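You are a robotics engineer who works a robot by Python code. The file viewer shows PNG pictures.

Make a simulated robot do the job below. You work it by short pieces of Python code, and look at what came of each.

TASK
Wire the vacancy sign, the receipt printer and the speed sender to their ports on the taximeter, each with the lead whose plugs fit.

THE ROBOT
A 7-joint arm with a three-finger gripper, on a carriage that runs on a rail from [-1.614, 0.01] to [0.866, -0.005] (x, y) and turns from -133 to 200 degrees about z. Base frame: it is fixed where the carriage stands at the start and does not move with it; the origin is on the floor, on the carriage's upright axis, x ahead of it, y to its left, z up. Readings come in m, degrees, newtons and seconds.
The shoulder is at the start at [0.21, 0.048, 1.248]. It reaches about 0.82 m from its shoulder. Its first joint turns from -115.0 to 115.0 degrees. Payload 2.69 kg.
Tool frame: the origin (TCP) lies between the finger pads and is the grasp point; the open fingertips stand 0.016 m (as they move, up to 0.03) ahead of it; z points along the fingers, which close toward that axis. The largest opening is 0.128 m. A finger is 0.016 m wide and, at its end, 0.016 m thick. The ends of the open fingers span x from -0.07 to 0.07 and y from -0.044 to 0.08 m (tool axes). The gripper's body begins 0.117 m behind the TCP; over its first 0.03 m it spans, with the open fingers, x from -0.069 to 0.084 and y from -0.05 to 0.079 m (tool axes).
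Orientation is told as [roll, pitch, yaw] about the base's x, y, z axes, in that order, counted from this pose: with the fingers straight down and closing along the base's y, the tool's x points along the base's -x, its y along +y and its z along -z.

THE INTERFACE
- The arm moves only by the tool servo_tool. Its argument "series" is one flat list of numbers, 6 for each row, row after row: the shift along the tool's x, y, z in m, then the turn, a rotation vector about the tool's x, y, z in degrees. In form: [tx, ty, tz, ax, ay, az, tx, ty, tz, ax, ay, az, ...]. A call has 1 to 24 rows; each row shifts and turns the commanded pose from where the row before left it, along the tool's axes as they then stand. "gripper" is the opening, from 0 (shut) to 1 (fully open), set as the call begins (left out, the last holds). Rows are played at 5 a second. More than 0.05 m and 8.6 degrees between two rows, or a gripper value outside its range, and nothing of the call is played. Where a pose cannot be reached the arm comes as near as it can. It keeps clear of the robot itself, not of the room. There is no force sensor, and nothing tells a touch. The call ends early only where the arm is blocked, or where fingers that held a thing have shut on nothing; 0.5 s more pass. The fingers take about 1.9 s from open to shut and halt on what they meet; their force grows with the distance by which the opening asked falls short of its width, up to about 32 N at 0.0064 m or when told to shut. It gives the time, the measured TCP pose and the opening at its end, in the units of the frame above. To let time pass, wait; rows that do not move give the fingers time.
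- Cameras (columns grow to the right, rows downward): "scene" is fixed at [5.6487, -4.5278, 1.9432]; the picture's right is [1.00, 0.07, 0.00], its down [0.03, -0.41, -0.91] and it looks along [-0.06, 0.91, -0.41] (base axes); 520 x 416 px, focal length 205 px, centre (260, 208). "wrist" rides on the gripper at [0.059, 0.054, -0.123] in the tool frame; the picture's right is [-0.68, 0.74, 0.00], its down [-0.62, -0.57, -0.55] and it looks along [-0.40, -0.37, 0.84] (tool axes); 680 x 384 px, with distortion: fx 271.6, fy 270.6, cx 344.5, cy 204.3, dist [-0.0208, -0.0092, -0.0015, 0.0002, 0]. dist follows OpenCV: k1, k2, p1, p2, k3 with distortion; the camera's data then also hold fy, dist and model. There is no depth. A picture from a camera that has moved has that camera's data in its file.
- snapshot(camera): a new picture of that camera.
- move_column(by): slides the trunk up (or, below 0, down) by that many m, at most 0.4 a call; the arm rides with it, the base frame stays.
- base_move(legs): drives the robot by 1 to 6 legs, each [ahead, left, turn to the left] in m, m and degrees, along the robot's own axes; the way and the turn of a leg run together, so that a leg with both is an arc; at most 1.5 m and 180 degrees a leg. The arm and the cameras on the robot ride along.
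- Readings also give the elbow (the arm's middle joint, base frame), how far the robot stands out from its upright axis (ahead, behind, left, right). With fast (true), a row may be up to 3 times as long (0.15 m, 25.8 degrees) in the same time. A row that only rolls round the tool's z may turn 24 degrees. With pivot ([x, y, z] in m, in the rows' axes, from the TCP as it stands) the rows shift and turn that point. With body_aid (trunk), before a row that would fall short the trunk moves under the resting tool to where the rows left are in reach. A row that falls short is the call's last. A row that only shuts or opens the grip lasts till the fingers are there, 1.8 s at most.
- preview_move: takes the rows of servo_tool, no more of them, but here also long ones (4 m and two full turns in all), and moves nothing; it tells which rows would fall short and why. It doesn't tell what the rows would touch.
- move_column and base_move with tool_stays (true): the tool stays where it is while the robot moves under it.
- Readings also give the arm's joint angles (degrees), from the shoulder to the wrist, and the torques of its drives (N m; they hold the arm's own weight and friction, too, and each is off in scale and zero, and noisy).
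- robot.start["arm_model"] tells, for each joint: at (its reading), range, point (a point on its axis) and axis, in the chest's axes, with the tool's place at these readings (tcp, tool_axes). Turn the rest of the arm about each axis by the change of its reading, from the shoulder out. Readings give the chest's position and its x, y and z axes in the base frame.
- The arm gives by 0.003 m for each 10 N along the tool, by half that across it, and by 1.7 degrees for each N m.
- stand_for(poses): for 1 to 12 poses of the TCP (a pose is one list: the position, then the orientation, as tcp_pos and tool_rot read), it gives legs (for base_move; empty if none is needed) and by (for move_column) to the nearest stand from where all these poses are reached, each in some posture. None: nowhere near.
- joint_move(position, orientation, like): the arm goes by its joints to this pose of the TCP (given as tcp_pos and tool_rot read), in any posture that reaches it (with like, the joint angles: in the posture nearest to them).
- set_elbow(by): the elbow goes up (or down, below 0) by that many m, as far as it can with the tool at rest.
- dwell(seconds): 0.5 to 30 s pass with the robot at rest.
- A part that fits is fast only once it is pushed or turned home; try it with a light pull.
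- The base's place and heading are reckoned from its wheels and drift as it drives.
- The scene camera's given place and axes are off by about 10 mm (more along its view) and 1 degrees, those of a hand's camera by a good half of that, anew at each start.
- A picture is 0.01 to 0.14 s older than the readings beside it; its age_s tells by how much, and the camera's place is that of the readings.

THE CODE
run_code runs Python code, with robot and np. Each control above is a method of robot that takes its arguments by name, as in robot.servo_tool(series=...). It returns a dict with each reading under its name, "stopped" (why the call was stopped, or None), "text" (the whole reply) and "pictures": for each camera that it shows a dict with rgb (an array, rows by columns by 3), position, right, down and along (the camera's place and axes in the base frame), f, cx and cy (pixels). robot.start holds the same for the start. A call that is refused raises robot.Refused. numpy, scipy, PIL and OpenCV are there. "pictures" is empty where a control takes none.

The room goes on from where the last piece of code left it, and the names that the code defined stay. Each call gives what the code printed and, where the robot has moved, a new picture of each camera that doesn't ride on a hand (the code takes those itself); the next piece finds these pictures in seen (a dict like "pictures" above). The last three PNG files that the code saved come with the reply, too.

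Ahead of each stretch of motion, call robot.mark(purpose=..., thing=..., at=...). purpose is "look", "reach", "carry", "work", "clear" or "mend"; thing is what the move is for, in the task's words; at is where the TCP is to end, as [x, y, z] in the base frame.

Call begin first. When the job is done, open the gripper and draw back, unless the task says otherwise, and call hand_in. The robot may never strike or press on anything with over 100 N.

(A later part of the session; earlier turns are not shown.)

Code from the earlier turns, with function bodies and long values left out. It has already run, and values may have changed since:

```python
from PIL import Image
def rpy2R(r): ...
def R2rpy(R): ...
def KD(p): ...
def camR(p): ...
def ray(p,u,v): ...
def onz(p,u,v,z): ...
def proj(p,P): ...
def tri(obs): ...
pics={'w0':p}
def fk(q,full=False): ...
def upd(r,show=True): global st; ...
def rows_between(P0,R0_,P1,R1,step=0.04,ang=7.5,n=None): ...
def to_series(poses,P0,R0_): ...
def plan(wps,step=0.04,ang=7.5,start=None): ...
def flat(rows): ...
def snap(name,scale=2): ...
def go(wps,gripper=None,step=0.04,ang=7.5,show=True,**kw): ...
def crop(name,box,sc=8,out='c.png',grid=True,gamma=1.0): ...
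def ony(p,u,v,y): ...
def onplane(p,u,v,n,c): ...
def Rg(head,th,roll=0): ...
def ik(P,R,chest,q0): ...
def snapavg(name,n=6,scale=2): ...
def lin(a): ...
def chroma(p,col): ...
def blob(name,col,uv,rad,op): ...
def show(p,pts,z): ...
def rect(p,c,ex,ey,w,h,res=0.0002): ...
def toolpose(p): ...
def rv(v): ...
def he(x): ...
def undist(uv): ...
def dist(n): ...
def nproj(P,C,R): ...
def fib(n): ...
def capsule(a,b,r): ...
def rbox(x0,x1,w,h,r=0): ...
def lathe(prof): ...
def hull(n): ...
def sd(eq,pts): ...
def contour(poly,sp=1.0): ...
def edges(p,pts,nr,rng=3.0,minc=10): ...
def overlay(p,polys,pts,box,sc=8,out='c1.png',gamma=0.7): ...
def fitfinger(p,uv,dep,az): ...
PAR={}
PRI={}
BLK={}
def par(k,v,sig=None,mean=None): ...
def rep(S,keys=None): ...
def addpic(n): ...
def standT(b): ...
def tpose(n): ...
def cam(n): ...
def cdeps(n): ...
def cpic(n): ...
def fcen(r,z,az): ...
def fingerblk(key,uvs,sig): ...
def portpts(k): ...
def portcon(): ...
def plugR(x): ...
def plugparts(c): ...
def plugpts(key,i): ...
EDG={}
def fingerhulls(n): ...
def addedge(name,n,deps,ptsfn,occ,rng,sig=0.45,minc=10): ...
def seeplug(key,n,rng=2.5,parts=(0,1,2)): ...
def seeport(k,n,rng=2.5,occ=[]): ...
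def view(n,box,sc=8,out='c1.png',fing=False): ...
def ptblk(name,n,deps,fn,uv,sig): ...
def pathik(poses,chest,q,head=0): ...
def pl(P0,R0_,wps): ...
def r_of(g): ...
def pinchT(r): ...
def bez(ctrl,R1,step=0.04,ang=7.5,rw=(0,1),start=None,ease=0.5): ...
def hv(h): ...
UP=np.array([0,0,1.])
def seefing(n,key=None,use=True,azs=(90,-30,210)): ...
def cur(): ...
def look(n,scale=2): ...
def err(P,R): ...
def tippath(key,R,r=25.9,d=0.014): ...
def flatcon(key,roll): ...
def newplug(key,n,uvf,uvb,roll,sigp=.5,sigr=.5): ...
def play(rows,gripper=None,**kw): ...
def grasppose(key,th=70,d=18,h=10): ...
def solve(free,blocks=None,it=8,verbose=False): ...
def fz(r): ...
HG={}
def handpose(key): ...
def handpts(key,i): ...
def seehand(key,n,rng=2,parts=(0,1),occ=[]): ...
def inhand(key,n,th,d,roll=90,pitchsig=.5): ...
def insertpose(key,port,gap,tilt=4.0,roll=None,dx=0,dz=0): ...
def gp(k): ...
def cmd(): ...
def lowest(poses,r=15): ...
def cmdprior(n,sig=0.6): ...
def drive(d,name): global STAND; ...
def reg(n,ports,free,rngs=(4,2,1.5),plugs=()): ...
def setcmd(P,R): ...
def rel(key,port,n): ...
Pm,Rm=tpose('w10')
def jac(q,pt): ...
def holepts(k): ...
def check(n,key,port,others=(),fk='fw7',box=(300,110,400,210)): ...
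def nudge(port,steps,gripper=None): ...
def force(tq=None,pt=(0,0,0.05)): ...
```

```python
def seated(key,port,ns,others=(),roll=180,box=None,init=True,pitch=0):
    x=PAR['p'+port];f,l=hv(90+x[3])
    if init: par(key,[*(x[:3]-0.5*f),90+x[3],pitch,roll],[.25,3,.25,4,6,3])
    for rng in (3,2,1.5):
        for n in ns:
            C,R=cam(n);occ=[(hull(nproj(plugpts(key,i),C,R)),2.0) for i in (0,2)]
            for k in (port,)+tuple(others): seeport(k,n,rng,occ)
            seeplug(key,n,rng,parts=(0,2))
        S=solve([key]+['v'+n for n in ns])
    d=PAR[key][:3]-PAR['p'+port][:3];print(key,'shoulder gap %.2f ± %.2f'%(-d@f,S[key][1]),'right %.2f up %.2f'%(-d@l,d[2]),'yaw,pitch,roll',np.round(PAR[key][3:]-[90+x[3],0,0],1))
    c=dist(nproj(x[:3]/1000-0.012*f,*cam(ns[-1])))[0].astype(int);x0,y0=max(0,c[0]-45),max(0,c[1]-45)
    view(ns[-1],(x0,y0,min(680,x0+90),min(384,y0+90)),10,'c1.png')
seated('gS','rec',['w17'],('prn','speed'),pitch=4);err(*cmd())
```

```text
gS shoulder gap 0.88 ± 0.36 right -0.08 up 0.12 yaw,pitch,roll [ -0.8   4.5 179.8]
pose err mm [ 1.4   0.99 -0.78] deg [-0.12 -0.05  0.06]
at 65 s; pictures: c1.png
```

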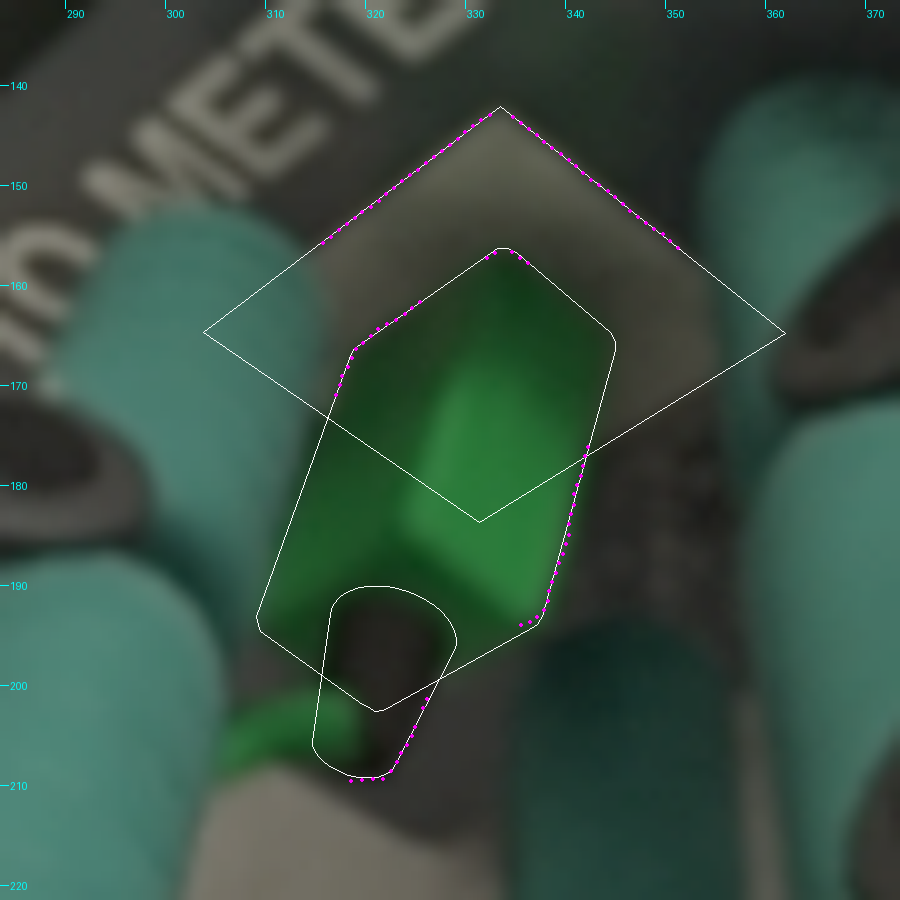

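```python
def moreavg(n,m=10):
    p=pics[n];acc=0
    for i in range(m): acc=acc+robot.snapshot(camera='wrist')['pictures']['wrist']['rgb'].astype(float)
    p['avg']=acc/m;p['rgb']=np.round(p['avg']).astype(np.uint8)
moreavg('w17')
def seeplug(key,n,rng=2.5,parts=(0,1,2),minc=3.5):
    C,R=cam(n);H=[hull(nproj(plugpts(key,i),C,R)) for i in range(3)];fh=[(h,2.0) for h in fingerhulls(n)]
    for i in parts: addedge(f'{key}|{n}|{i}',n,[key,'d'+key[0]],lambda i=i:plugpts(key,i),fh+[(H[j],1.0) for j in range(3) if j!=i and not(i==0 and j==1)],rng,sig=[.45,.6,.9][i],minc=minc)
def seeport(k,n,rng=2.5,occ=[]):
    addedge(f'p{k}|{n}',n,['p'+k,'plate'],lambda:portpts(k),[(h,2.0) for h in fingerhulls(n)]+occ,rng,sig=.35,minc=8)
seated('gS','rec',['w17'],('prn','speed'),pitch=4)
a=pics['w17']['avg'];g=(a[...,1]-0.5*(a[...,0]+a[...,2]))/(a.sum(2)+10);g=np.clip(g/0.45*255,0,255).astype(np.uint8)
q=dict(rgb=np.dstack([g]*3));x=PAR['prec'];par('gI',[*x[:3],90+x[3],0,180])
overlay(q,[hull(nproj(plugpts('gI',i),*cam('w17')))[0] for i in (0,2)],[],(295,140,365,220),12,'c2.png',1)
```

```text
gS shoulder gap 0.90 ± 0.31 right -0.10 up 0.16 yaw,pitch,roll [ -0.6   4.5 179.5]
at 65 s; pictures: c1.png, c2.png
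```

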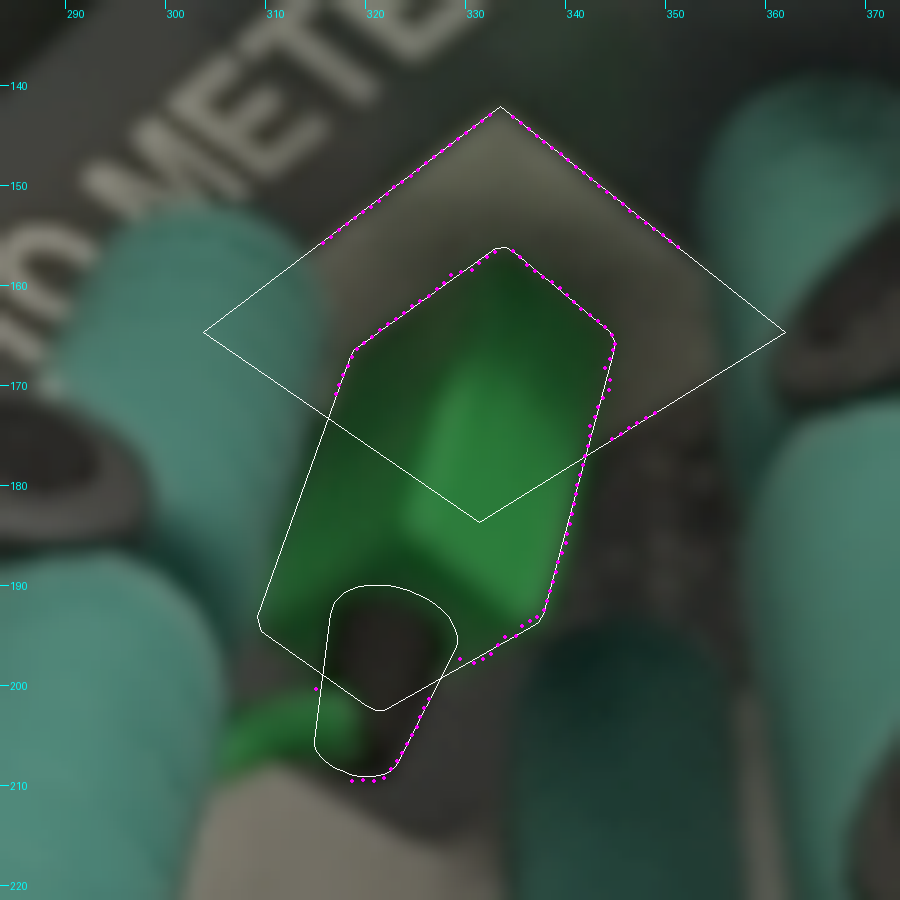

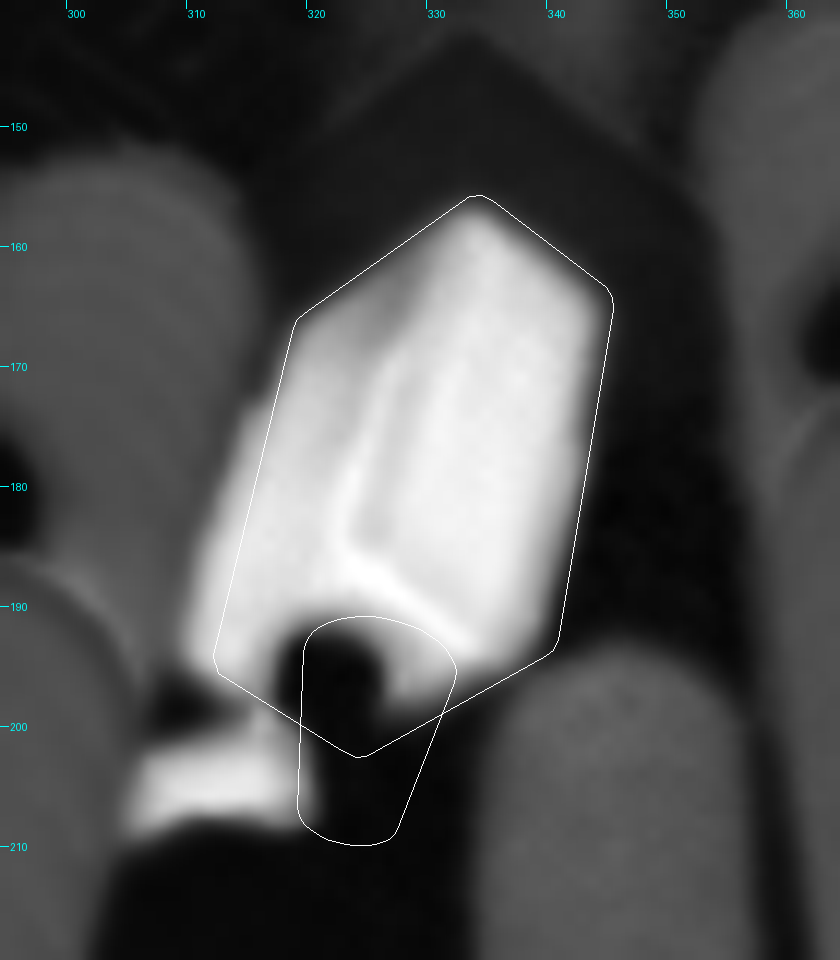

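```python
def vhand(key,d,yaw,off=4,th=70,r=15.3):
    HG[key]=(Rg(0,th).T,pinchT(r));a=np.radians(yaw);par(key,[d*np.cos(a),d*np.sin(a),-off,yaw,0,90])
def bodyclr(P,R): return round(((P+R@[-.069,-.02,-.117])[2]-(Pm+Rm@[-.069,-.02,-.117])[2])*1000,1)
vhand('gB',24.5,12)
P,R=insertpose('gB','rec',-7,tilt=0);print(bodyclr(P,R),(P-cur()[0])*1000)
bias=np.array([1.2,0.6,0.0])/1000
P0,Ra=cmd()
robot.mark(purpose='work',thing='green plug in the receipt printer: press home',at=[float(a) for a in P])
play(to_series([(P0+(P-bias-P0)*[.5,.5,.2],R),(P-bias,R)],P0,Ra))
play([[0]*6],gripper=0.0)
check('w18','gB','rec',('prn','speed'));force()
```

```text
4.6 [-0.57236643 -4.31395968 -1.12228876]
{'stopped': None, 'time_s': 65.3, 'tcp_pos': [0.7596, 0.6121, 0.8987], 'tool_rot': [-20.4, 77.9, -90.5], 'finger_gap': 0.0305, 'joint angles': [-36.9, -2.1, 76.0, 79.9, 77.9, 85.5, 3.4], 'joint torques': [-0.87, 0.89, -16.69, -5.37, 0.91, 1.8, -0.11], 'chest position': [0.346, -0.0022, 1.116]}
{'stopped': None, 'time_s': 70.5, 'tcp_pos': [0.7582, 0.6119, 0.8998], 'tool_rot': [-20.9, 78.4, -90.8], 'finger_gap': 0.0151, 'joint angles': [-36.8, -2.2, 76.3, 79.5, 77.7, 86.2, 3.1], 'joint torques': [-0.39, 1.24, -14.84, -4.54, 0.83, 0.6, -0.17], 'chest position': [0.3469, -0.0029, 1.1169]}
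noise 2.404497692186146
vw18 [0.5, 0.73, 0.52, 0.01, -0.1, -0.03] ± [0.22, 0.32, 0.18, 0.1, 0.03, 0.05]
pose err mm [-0.09  1.39  1.34] deg [0.33 0.11 0.37]
tip right/depth/up [-1.63  7.68  1.67] yaw,pitch,roll [   0.4   -0.3 -179.9]
force by hand [ 1.5  1.2 -4.6] [2.4]
at 72 s; pictures: scene, c1.png
```

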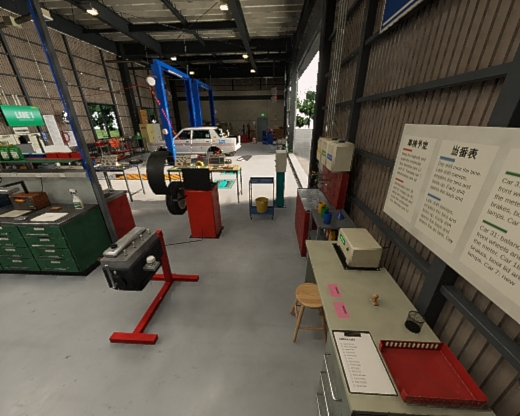

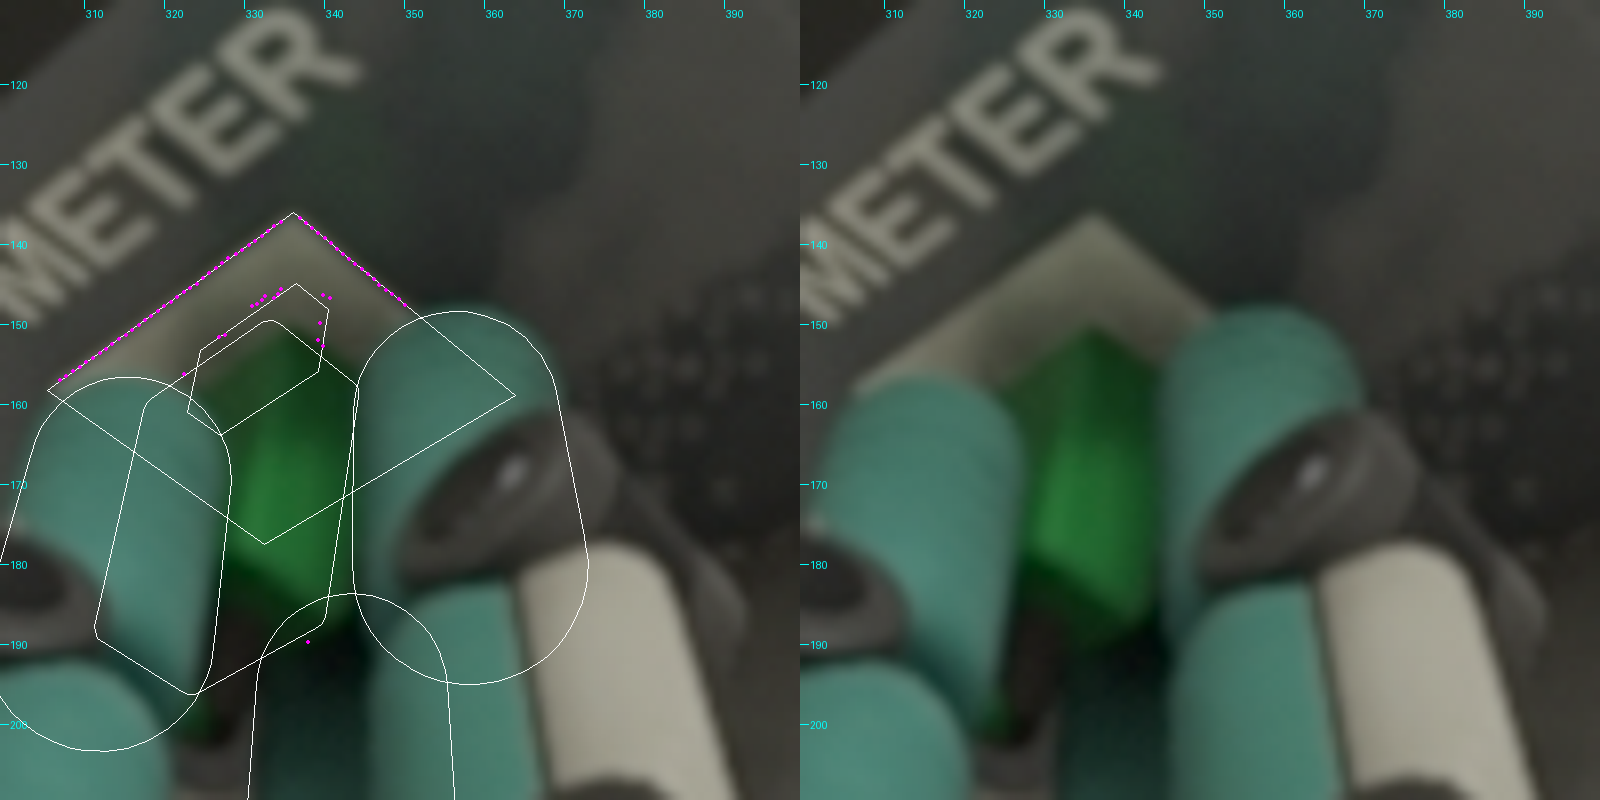

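```python
nudge('rec',[(-1,6.5,-1.2),(-1,6.5,-1.2)])
check('w19','gB','rec',('prn','speed'));force()
im=Image.new('RGB',(1680,840));im.paste(crop('w18',(305,130,375,200),12,None,gamma=.6),(0,0));im.paste(crop('w19',(305,130,375,200),12,None,gamma=.6),(840,0));im.save('c2.png')
```

```text
{'stopped': None, 'time_s': 74.2, 'tcp_pos': [0.7586, 0.6124, 0.8996], 'tool_rot': [-21.8, 78.6, -91.4], 'finger_gap': 0.0149, 'joint angles': [-36.9, -2.2, 77.4, 77.1, 77.0, 86.1, 4.7], 'joint torques': [-7.72, -2.99, -16.22, -8.28, 3.56, 0.47, -0.08], 'chest position': [0.3458, -0.0067, 1.1178]}
noise 1.636069136995451
vw19 [0.79, 0.67, 0.88, 0.01, -0.08, 0.06] ± [0.22, 0.32, 0.18, 0.1, 0.03, 0.05]
pose err mm [  2.5  -11.47   3.67] deg [0.51 0.3  0.79]
tip right/depth/up [-1.39  7.7   1.84] yaw,pitch,roll [   0.8   -0.5 -179.7]
force by hand [ 3.  25.8 -9.1] [4.1]
at 75 s; pictures: scene, c1.png, c2.png
```

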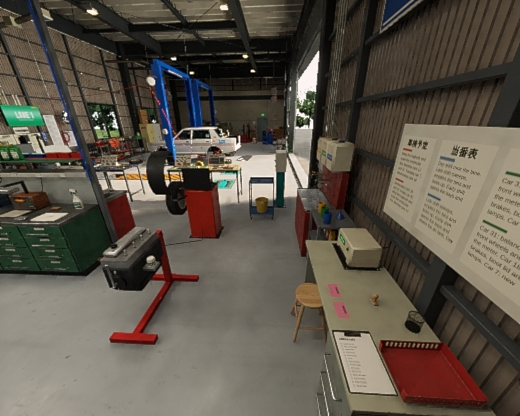

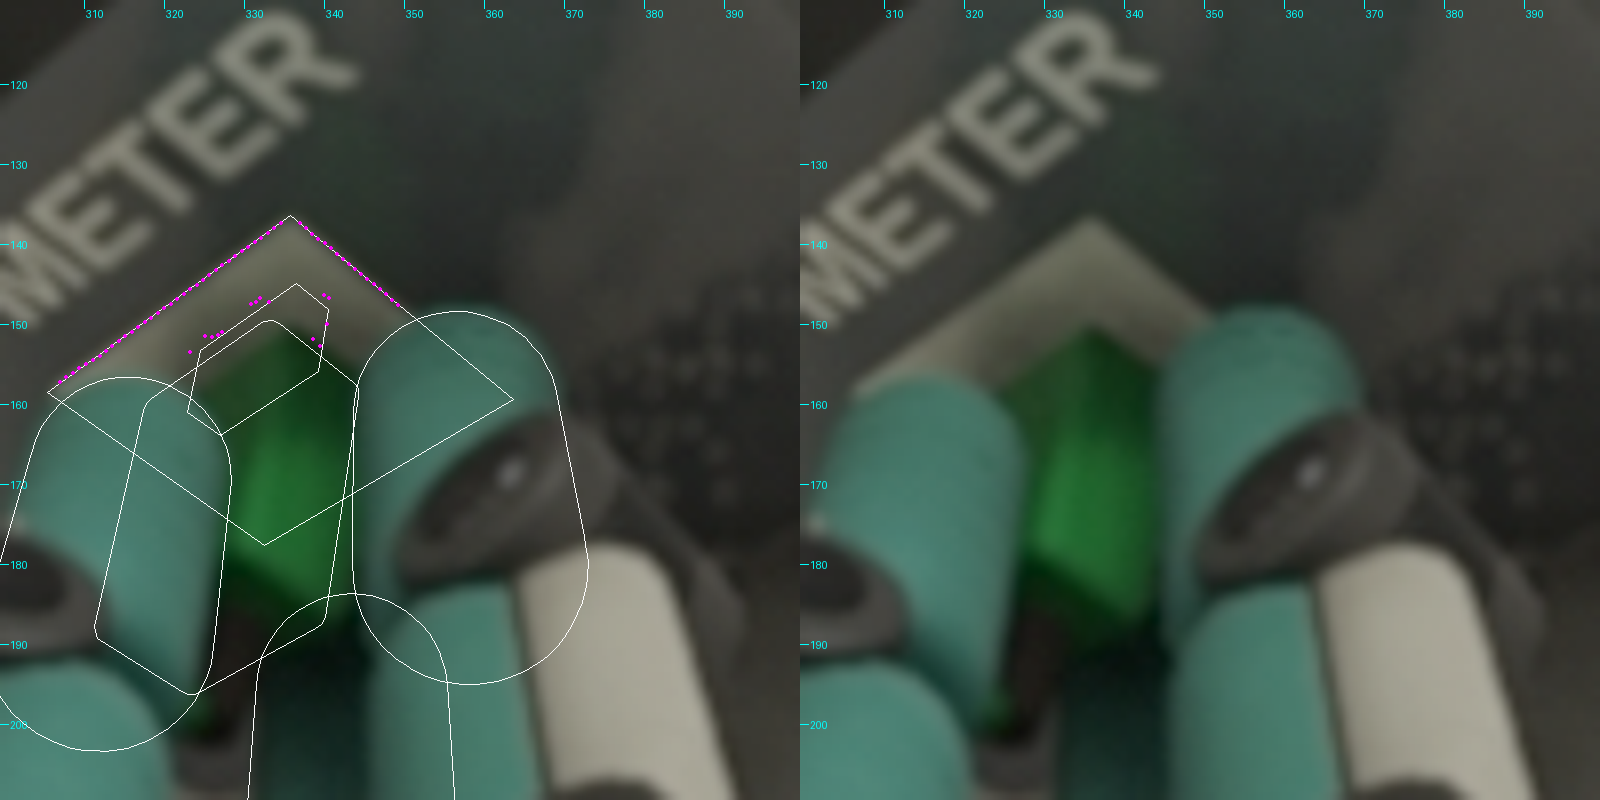

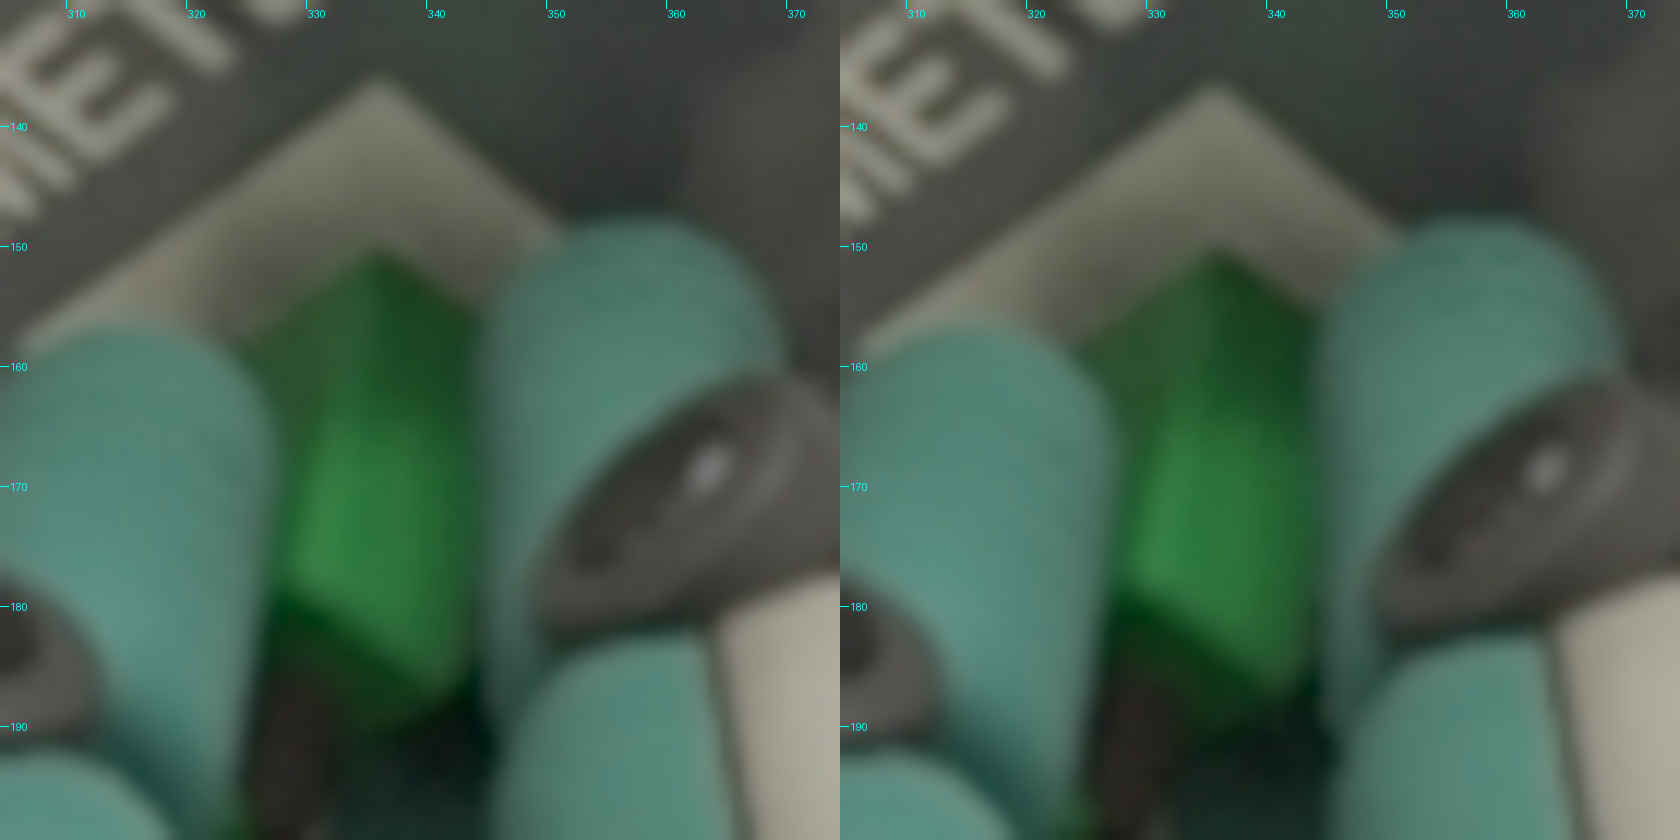

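```python
robot.mark(purpose='clear',thing='green plug in the receipt printer',at=[0.78,0.56,0.92])
nudge('rec',[(1,-6.5,1.5),(1,-6.5,1.5)])
P0,Ra=cmd()
P1=P0-Ra[:,2]*0.03+[0.003,0,0.002]
rowsA=to_series([(P0,Ra),(P0+(P1-P0)*0.35,Ra),(P1,Ra)],P0,Ra)
Pg,R,_=grasppose('g2',h=12);f,l=hv(PAR['g2'][3]);P=Pg-0.03*f+0.045*UP+0.012*l*0
rowsB,poses=bez([P1-Ra[:,2]*0.06+[0,0,0.04],P+[0.15,0,0.08],P],R,rw=(0.08,0.97),start=(P1,Ra),ang=8.4,step=0.049)
print(len(rowsB),lowest(poses,23),[bodyclr(*p_) for p_ in poses[:6]])
print(robot.preview_move(series=flat((rowsA+rowsB)[:24]))['text'])
```

```text
{'stopped': None, 'time_s': 76.2, 'tcp_pos': [0.758, 0.6122, 0.9], 'tool_rot': [-21.1, 78.3, -91.4], 'finger_gap': 0.0149, 'joint angles': [-36.8, -2.2, 75.9, 80.3, 78.0, 86.1, 2.8], 'joint torques': [-1.22, 1.04, -15.43, -4.9, 0.84, 0.84, -0.16], 'chest position': [0.3467, -0.0027, 1.1169]}
20 [(30, 35), (35, 41), (41, 44), (47, 47), (54, 51), (61, 55), (67, 59), (73, 63), (78, 67), (82, 71), (84, 75), (85, 77), (84, 79), (81, 80), (77, 80), (71, 79), (65, 77), (58, 75), (51, 71), (44, 65)] [np.float64(17.5), np.float64(22.9), np.float64(25.6), np.float64(26.9), np.float64(29.0), np.float64(32.2)]
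every row is in reach
at 77 s; pictures: scene
```

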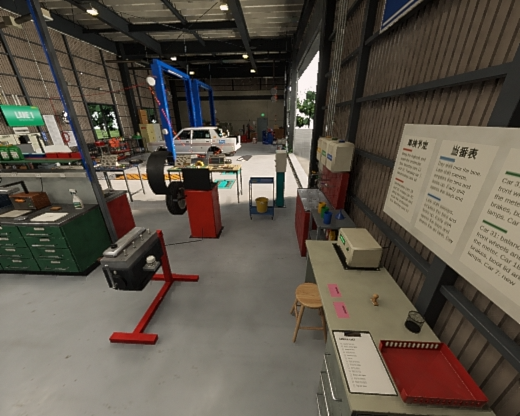

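```python
P=Pg-0.06*f+0.05*UP
rowsB,poses=bez([P1-Ra[:,2]*0.06+[0,0,0.04],P+[0.15,0,0.07],P],R,rw=(0.08,0.97),start=(P1,Ra),ang=8.4,step=0.049)
play(rowsA,gripper=0.26)
robot.mark(purpose='reach',thing='green lead, second plug',at=[float(a) for a in Pg])
play(rowsB)
def setf(n):
    r=pics[n]['gap']*500+8.1;par('f'+n,[r,fz(r)]);pics[n]['fk']='f'+n
look('w20');setf('w20');err(*cmd())
```

```text
{'stopped': None, 'time_s': 80.0, 'tcp_pos': [0.7719, 0.5833, 0.9076], 'tool_rot': [-20.4, 77.8, -91.0], 'finger_gap': 0.0325, 'joint angles': [-34.1, -1.7, 73.7, 83.8, 74.7, 87.4, 1.5], 'joint torques': [-0.69, 0.12, -16.09, -5.09, 0.8, 1.94, -0.11], 'chest position': [0.3467, -0.0026, 1.117]}
{'stopped': None, 'time_s': 84.4, 'tcp_pos': [0.3393, 0.3909, 0.9256], 'tool_rot': [70.0, -0.3, 74.2], 'finger_gap': 0.0325, 'joint angles': [-37.6, -37.0, 54.1, 139.4, 71.2, 83.9, -128.8], 'joint torques': [-1.15, 0.8, -11.51, -1.0, -0.38, 1.38, -0.1], 'chest position': [0.3465, -0.0024, 1.117]}
noise 1.2482215476675746
pose err mm [-0.13 -1.15 -1.94] deg [ 0.24 -0.14 -0.08]
at 84 s; pictures: scene, w20.png
```

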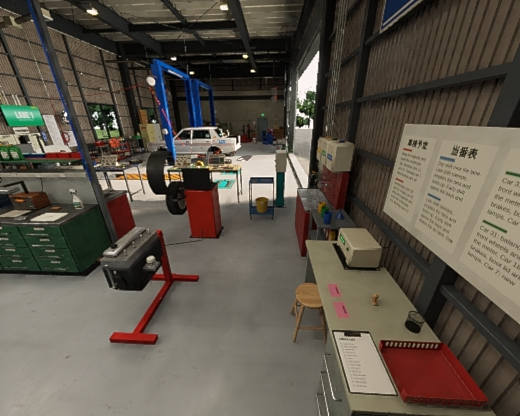

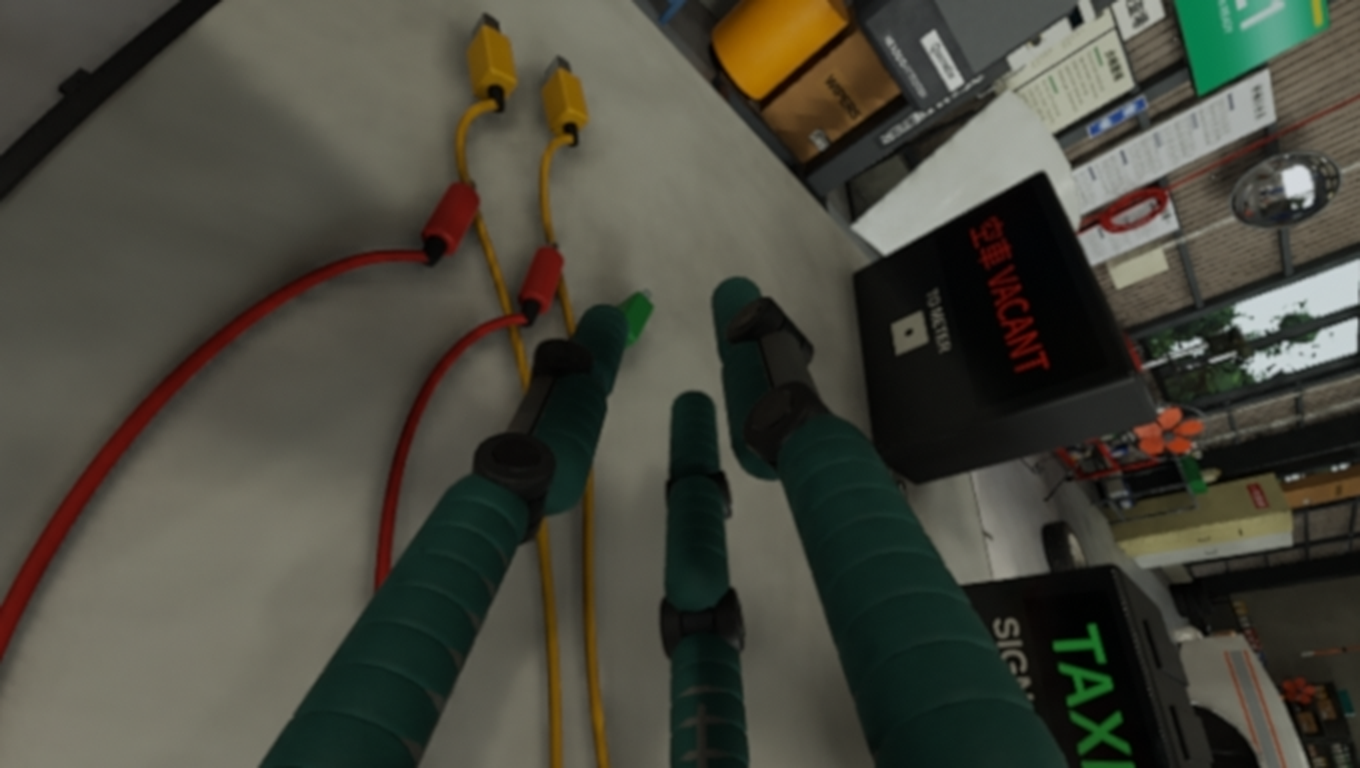

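```python
S=reg('w20',['vac'],['vw20'],(3,1.5),plugs=('r1','r2','y1','y2'));rep(S);err(*cmd())
seeplug('g2','w20',2.5)
print({k:round(float(np.sqrt(np.mean(b[1]()**2))),2) for k,b in BLK.items() if '|w20' in k and len(b[1]())})
view('w20',(200,0,350,200),6,'c1.png');crop('w20',(225,0,305,80),12,'c2.png',gamma=.7)
for k in [k for k in BLK if k.startswith('g2|w20')]: del BLK[k]
q=cpic('w20')
for pts in ([(277,118),(286,165),(295,240),(297,310),(301,380)],[(241,115),(258,170),(272,262),(278,380)]): print([np.round(onz(q,*a,.852)[:2],3).tolist() for a in pts])
```

```text
vw20 [-1.38, 0.2, 0.76, 0.06, 0.02, 0.03] ± [0.12, 0.06, 0.18, 0.03, 0.05, 0.02]
pose err mm [-1.51 -0.96 -1.17] deg [ 0.3  -0.12 -0.05]
{'pvac|w20': 0.52, 'r1|w20|0': 0.76, 'r1|w20|1': 1.06, 'r1|w20|2': 0.51, 'r2|w20|0': 1.0, 'r2|w20|1': 0.6, 'r2|w20|2': 0.35, 'y1|w20|0': 0.72, 'y1|w20|1': 0.74, 'y1|w20|2': 0.26, 'y2|w20|0': 0.67, 'y2|w20|1': 0.63, 'y2|w20|2': 0.27, 'g2|w20|0': 0.61, 'g2|w20|1': 0.2}
[[0.231, 0.373], [0.275, 0.393], [0.338, 0.414], [0.389, 0.426], [0.432, 0.437]]
[[0.253, 0.344], [0.294, 0.37], [0.361, 0.399], [0.432, 0.419]]
at 84 s; pictures: c1.png, c2.png
```

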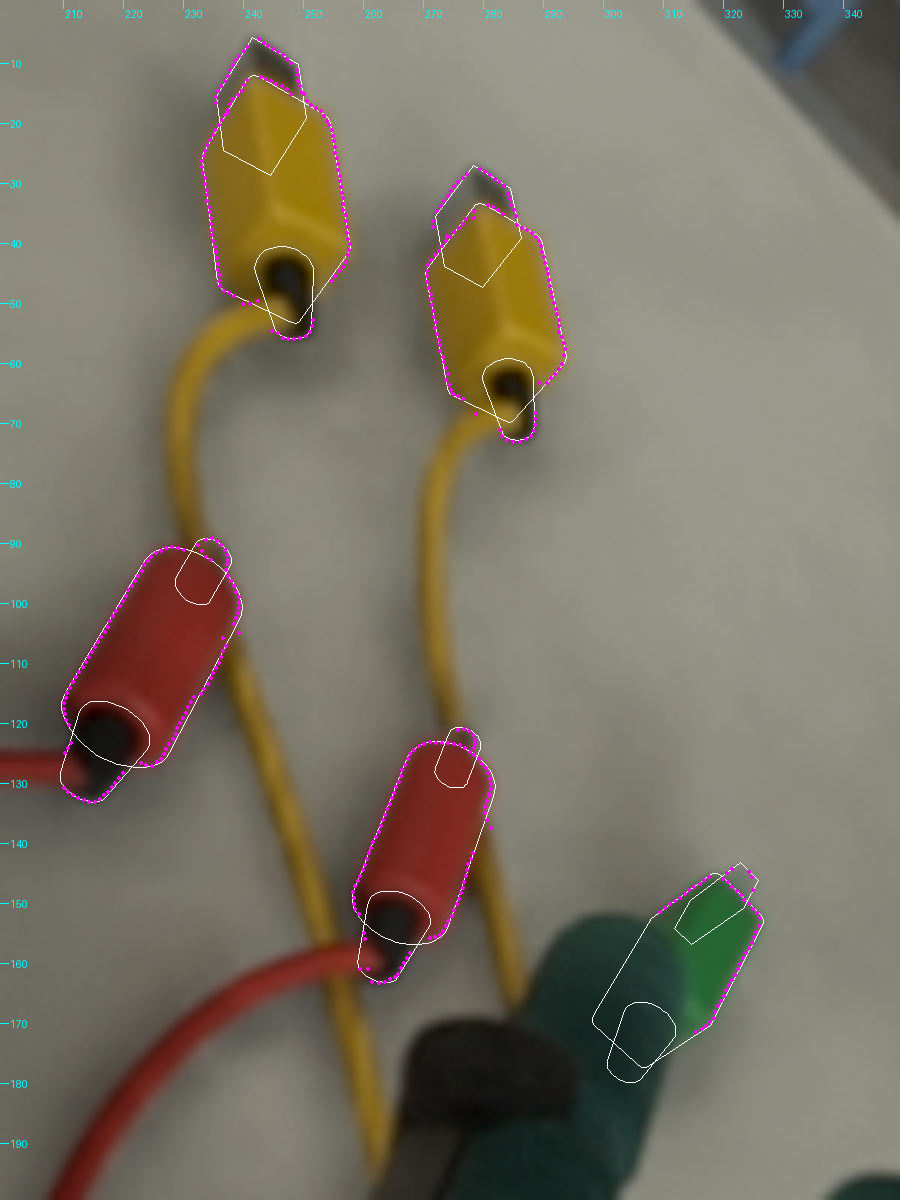

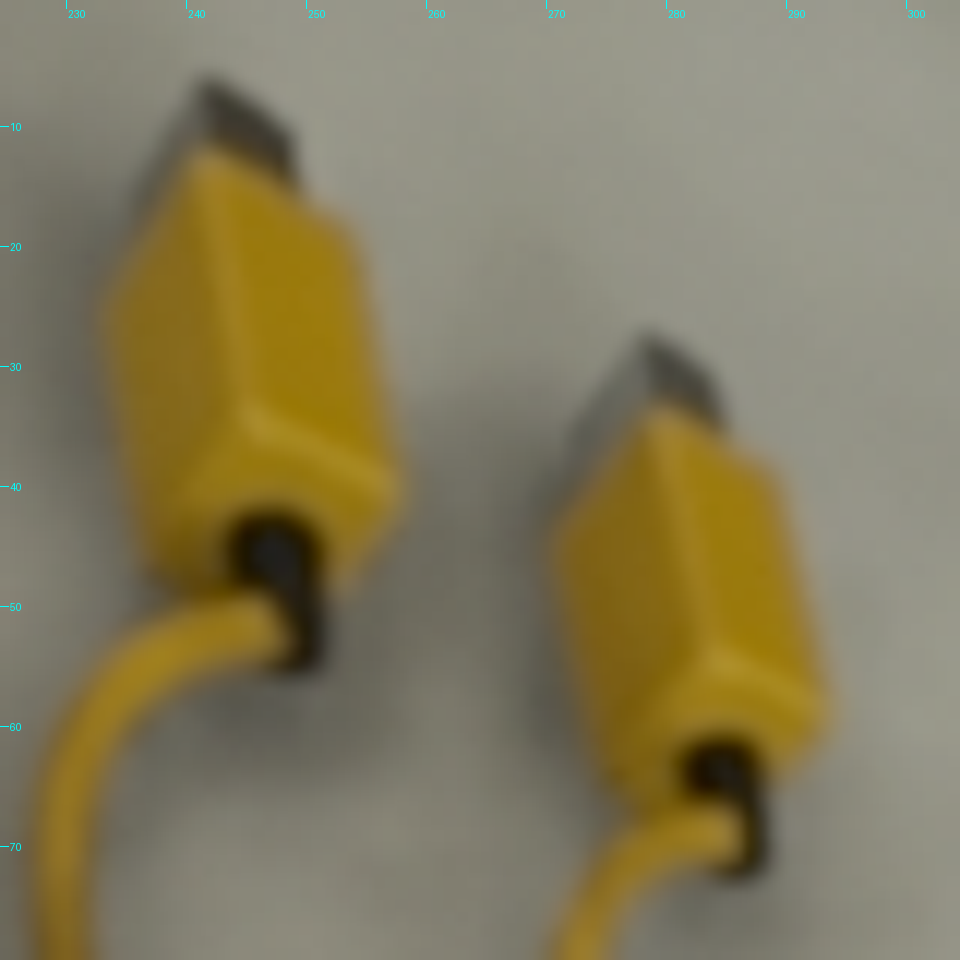

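```python
def grasppose(key,th=70,d=18,h=10,pre=0):
    x=PAR[key];f,l=hv(x[3]);D=PAR['d'+key[0]];r=((D[1] if key[0]=='r' else D[2])/2+7.8)/0.866-0.4
    R=Rg(x[3]-pre,th);Pc=x[:3]/1000-d/1000*f;Pc[2]=(PAR['zt'][0]+h)/1000
    return Pc-R@pinchT(r),R,r
P,R,_=grasppose('g2',d=24,h=12.3,pre=10.5);f,l=hv(PAR['g2'][3])
bias=np.array([-1.0,-0.6,-0.7])/1000
rows,poses=bez([P-bias-0.012*f+0.04*UP,P-bias+0.014*UP-0.002*f,P-bias],R,rw=(0,.6),start=cmd(),step=0.018,ang=5)
play(rows,gripper=0.2)
look('w21');setf('w21');S=reg('w21',['vac'],['vw21'],(3,1.5),plugs=('r1','r2','y1'));rep(S);err(*cmd());err(P,R)
par('g2b',PAR['g2'],[3,3,.1,4,.3,1])
for rng in (2.5,1.5): seeplug('g2b','w21',rng);S=solve(['g2b'])
rep(S);print(PAR['g2'].round(2));view('w21',(280,120,390,230),8,'c1.png')
```

```text
{'stopped': None, 'time_s': 86.0, 'tcp_pos': [0.2878, 0.4034, 0.8771], 'tool_rot': [70.1, 0.1, 63.7], 'finger_gap': 0.0259, 'joint angles': [-28.9, -66.3, 67.4, 137.3, 95.0, 101.3, -142.2], 'joint torques': [-1.01, 0.66, -11.86, -0.81, -0.51, 0.95, -0.04], 'chest position': [0.3455, -0.0009, 1.1231]}
noise 2.1839983103109364
vw21 [-1.95, 0.35, 1.19, -0.02, 0.1, -0.02] ± [0.09, 0.03, 0.1, 0.02, 0.04, 0.02]
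pose err mm [-0.94 -0.54 -0.74] deg [-0.14  0.18 -0.08]
pose err mm [ 0.06  0.06 -0.04] deg [-0.14  0.18 -0.08]
g2b [246.25, 418.79, 858.36, 164.04, -0.27, 88.91] ± [0.14, 0.14, 0.1, 0.28, 0.27, 0.67]
[ 2.4597e+02  4.1865e+02  8.5835e+02  1.6418e+02 -3.2000e-01  8.9390e+01]
at 86 s; pictures: scene, w21.png, c1.png
```

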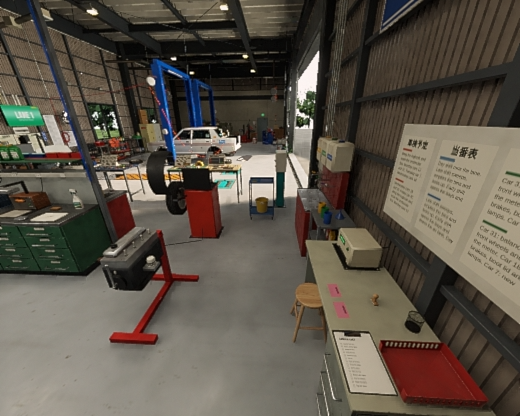

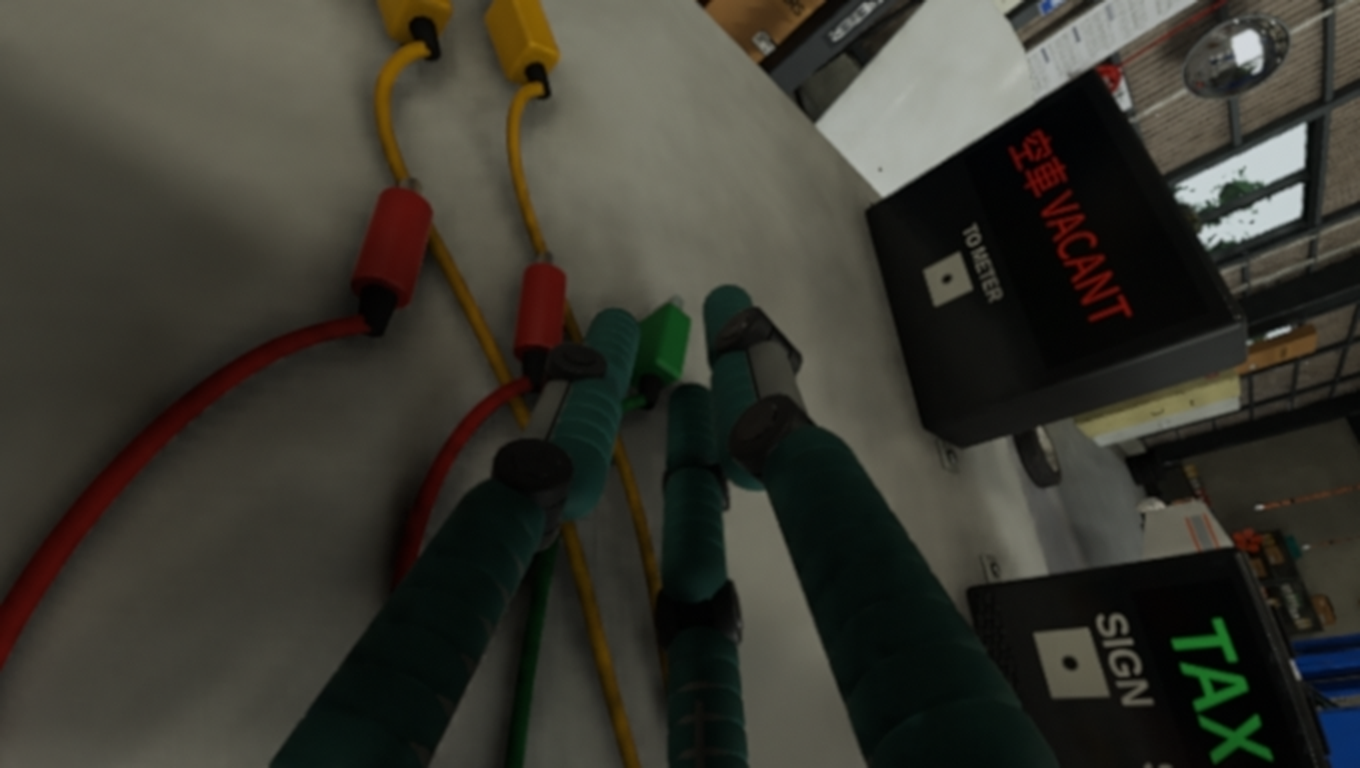

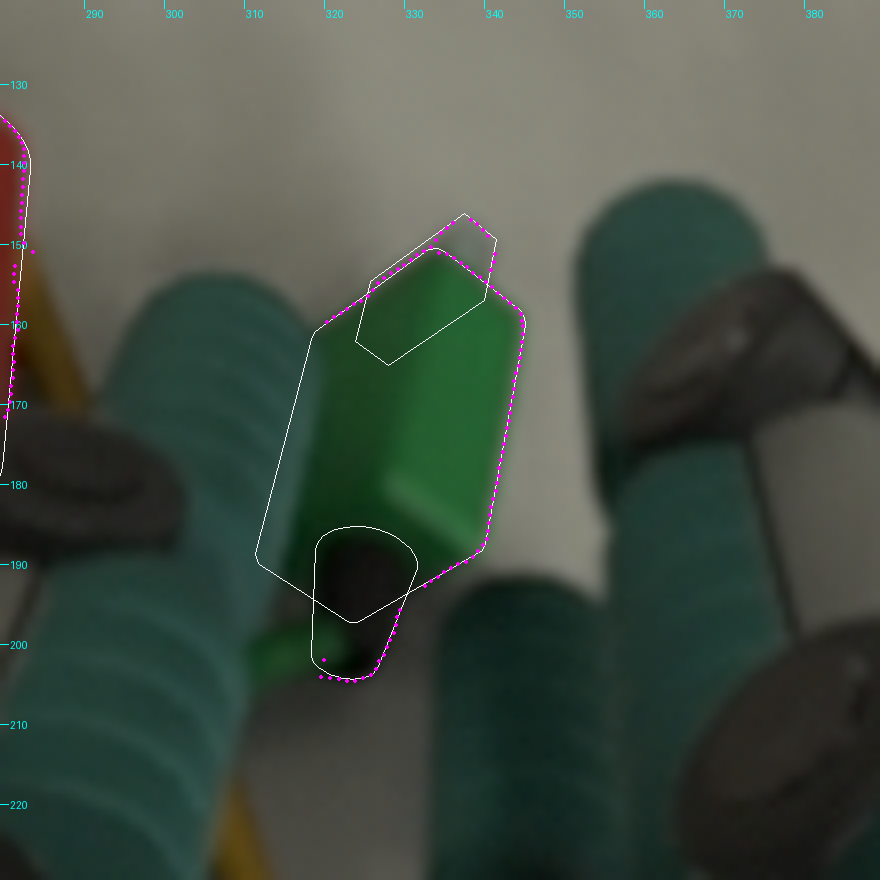

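```python
def seehand(key,n,rng=2,parts=(0,1),occ=[]):
    t,Rc=he(PAR['he']);H=[hull(nproj(handpts(key,i),t,Rc)) for i in range(3)];fh=fingerhulls(n)
    for i in parts:
        pts,nr=contour(H[i][0],0.8);ok=np.ones(len(pts),bool)
        for (_,q),mg in [(h,1.5) for h in (fh[0],fh[3])]+[(h,0.0) for h in (fh[1],fh[4])]+[(H[j],1.0) for j in range(3) if j!=i and not(i==0 and j==1)]+occ: ok&=sd(q,pts)>mg
        e=edges(pics[n],pts[ok],nr[ok],rng,4);nm=f'{key}|{n}|{i}'
        EDG[nm]=(n,lambda i=i:handpts(key,i)@tpose(n)[1].T+tpose(n)[0],e)
        BLK[nm]=(['he',key,'d'+key[0]],lambda i=i,e=e:sd(hull(nproj(handpts(key,i),*he(PAR['he'])))[1],e)/0.5 if len(e) else np.zeros(0))
def inhand(key,n,th,d,yaw=0,roll=90,pitchsig=1,yawsig=4):
    P,R=tpose(n);r=pics[n]['gap']*500+8.1;o=pinchT(r);HG[key]=(Rg(0,th).T,o)
    hz=(P+R@o)[2]*1000-PAR['zt'][0];D=PAR['d'+key[0]];a=np.radians(yaw)
    par(key,[d*np.cos(a),d*np.sin(a),D[1]/2-hz,yaw,0,roll],[2,5,.6,yawsig,pitchsig,1.5]);print('prior',np.round(PAR[key],2))
    BLK['c'+key]=([key],lambda:np.array([(PAR[key][1]-PAR[key][0]*np.tan(np.radians(PAR[key][3])))/0.2]))
    for rng in (4,2.5,1.5): seehand(key,n,rng);S=solve([key])
    rep(S)
play([[0]*6],gripper=0.0)
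look('w22',0);setf('w22');S=reg('w22',['vac'],['vw22'],(3,1.5),plugs=('r1','r2','y1'));err(*cmd())
inhand('gC','w22',70,24,7);view('w22',(300,130,380,210),11,'c1.png',True)
```

```text
{'stopped': None, 'time_s': 91.1, 'tcp_pos': [0.2877, 0.4029, 0.877], 'tool_rot': [70.1, 0.1, 63.7], 'finger_gap': 0.0146, 'joint angles': [-29.0, -66.3, 67.4, 137.3, 95.0, 101.3, -142.3], 'joint torques': [-0.59, 0.55, -11.84, -1.24, -0.57, 1.13, -0.11], 'chest position': [0.3455, -0.0011, 1.1231]}
noise 0.8662639247873247
pose err mm [-0.83 -0.62 -0.6 ] deg [-0.22  0.04 -0.04]
prior [23.82  2.92 -3.55  7.    0.   90.  ]
gC [23.81, 0.49, -3.26, 1.4, 0.36, 89.48] ± [0.4, 0.16, 0.31, 0.34, 0.79, 0.95]
at 92 s; pictures: scene, c1.png
```

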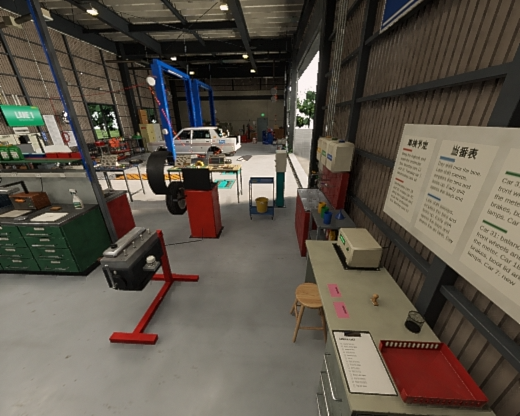

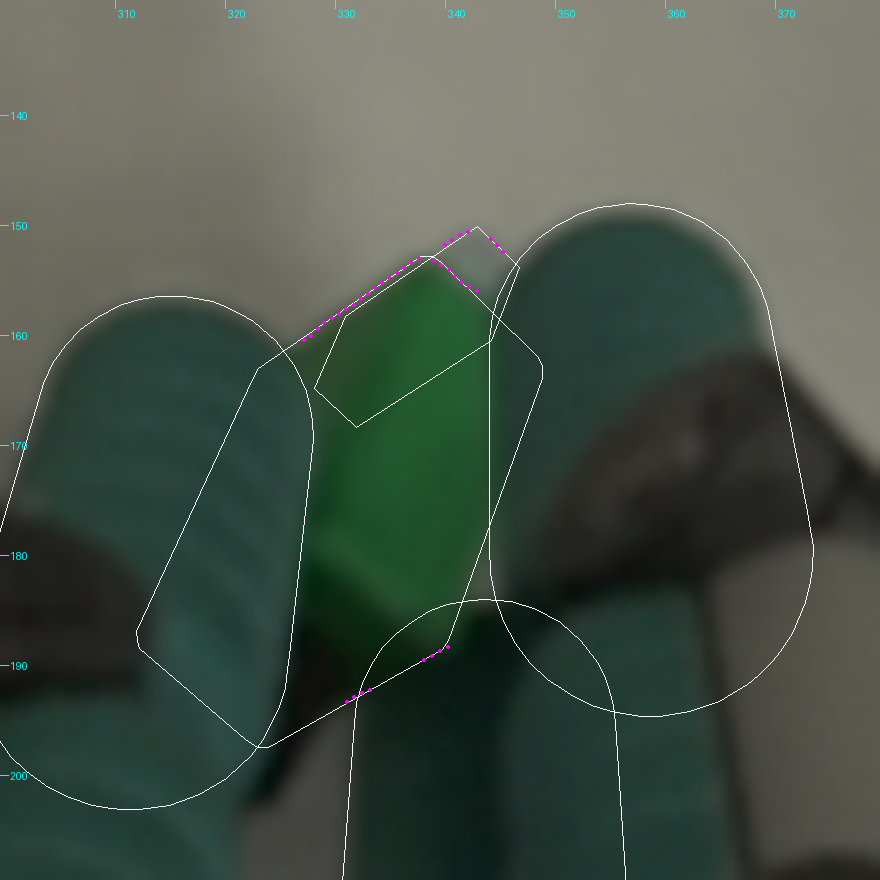

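```python
q=cpic('w9')
for z in (.853,.865): print([np.round(onz(q,*a,z)[:2],3).tolist() for a in [(255,325),(280,316),(297,345),(285,378),(235,370),(276,290),(254,384)]])
for t in (8,9,10,11): P,R=insertpose('gC','prn',0,tilt=t);print(t,bodyclr(P,R),np.round(P+R@[-.069,-.025,-.117],3))
P,R=insertpose('gC','prn',25,tilt=11,dz=2)
P0=cmd()[0]
rows,poses=bez([P0+[0,0.005,0.06],P0+[0.06,0.08,0.065],P+[-0.02,-0.06,0.02],P],R,rw=(0.1,.92),start=cmd(),ang=8.4)
print(P,len(rows),lowest(poses),[float(bodyclr(*p_)) for p_ in poses]);print(robot.preview_move(series=flat(rows[:24]))['text'])
```

```text
[[0.544, 0.485], [0.59, 0.49], [0.625, 0.465], [0.616, 0.441], [0.525, 0.442], [0.571, 0.518], [0.57, 0.434]]
[[0.568, 0.481], [0.61, 0.486], [0.642, 0.463], [0.634, 0.441], [0.551, 0.442], [0.592, 0.512], [0.591, 0.434]]
8 1.9 [0.559 0.478 0.853]
9 5.0 [0.559 0.477 0.856]
10 8.1 [0.559 0.476 0.86 ]
11 11.2 [0.559 0.476 0.863]
[0.54438261 0.58132694 0.9068386 ] 21 [(11, 27), (18, 34), (25, 42), (32, 44), (39, 46), (44, 47), (49, 47), (52, 47), (55, 46), (56, 45), (56, 44), (55, 42), (53, 40), (51, 39), (48, 38), (45, 37), (42, 37), (39, 37), (36, 36), (34, 33), (31, 31)] [54.7, 61.7, 69.1, 66.5, 62.7, 57.8, 52.1, 45.8, 39.4, 33.3, 27.7, 23.0, 19.4, 17.0, 15.8, 15.8, 16.8, 18.5, 18.0, 15.4, 13.2]
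every row is in reach
at 94 s; pictures: scene
```

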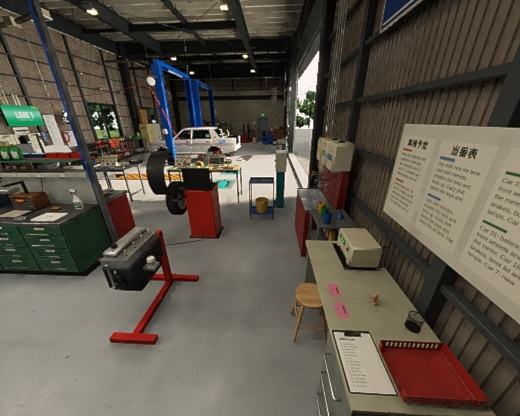

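```python
robot.mark(purpose='carry',thing='green lead, second plug, to the taximeter PRINTER port',at=[float(a) for a in insertpose('gC','prn',0,tilt=10.5)[0]])
play(rows)
check('w23','gC','prn',('speed','sign','vac'),fk='fw22',box=(295,95,400,200))
Image.fromarray(pics['w23']['rgb']).resize((1360,768),Image.LANCZOS).save('w23.png')
def rehand(key,n):
    for k in [k for k in BLK if k.startswith(key+'|')]: del BLK[k]
    PRI[key]=(PAR[key].copy(),np.array([.5,3,1.5,3,3,1.5]));x0=PAR[key].copy()
    BLK['c2'+key]=([key],lambda:np.array([(PAR[key][2]+PAR[key][0]*np.tan(np.radians(PAR[key][4]))-x0[2]-x0[0]*np.tan(np.radians(x0[4])))/0.3]))
    for rng in (3,1.5): seehand(key,n,rng);S=solve([key])
    rep(S)
rehand('gC','w23');rel('gC','prn','w23')
```

```text
{'stopped': None, 'time_s': 99.2, 'tcp_pos': [0.5431, 0.5813, 0.9068], 'tool_rot': [-22.5, 77.5, -92.9], 'finger_gap': 0.0146, 'joint angles': [-35.2, -31.1, 69.6, 125.1, 102.6, 108.5, -40.1], 'joint torques': [-0.95, 0.68, -14.17, -2.28, -0.16, 1.3, -0.18], 'chest position': [0.3454, -0.0017, 1.1281]}
noise 3.2374928445266207
vw23 [-0.47, 0.43, -0.21, -0.05, -0.09, 0.1] ± [0.11, 0.2, 0.15, 0.09, 0.03, 0.03]
pose err mm [-0.26  0.09 -0.36] deg [-0.24  0.05  0.37]
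tip right/depth/up [ -0.6  -25.07   1.44] yaw,pitch,roll [   0.4   11.2 -179.9]
gC [23.19, 1.24, -2.78, 3.81, -0.19, 89.58] ± [0.28, 0.15, 0.26, 0.4, 0.84, 1.06]
tip right/depth/up [ -0.03 -25.46   2.63] yaw,pitch,roll [  -0.2    8.8 -179.9]
at 100 s; pictures: scene, c1.png, w23.png
```

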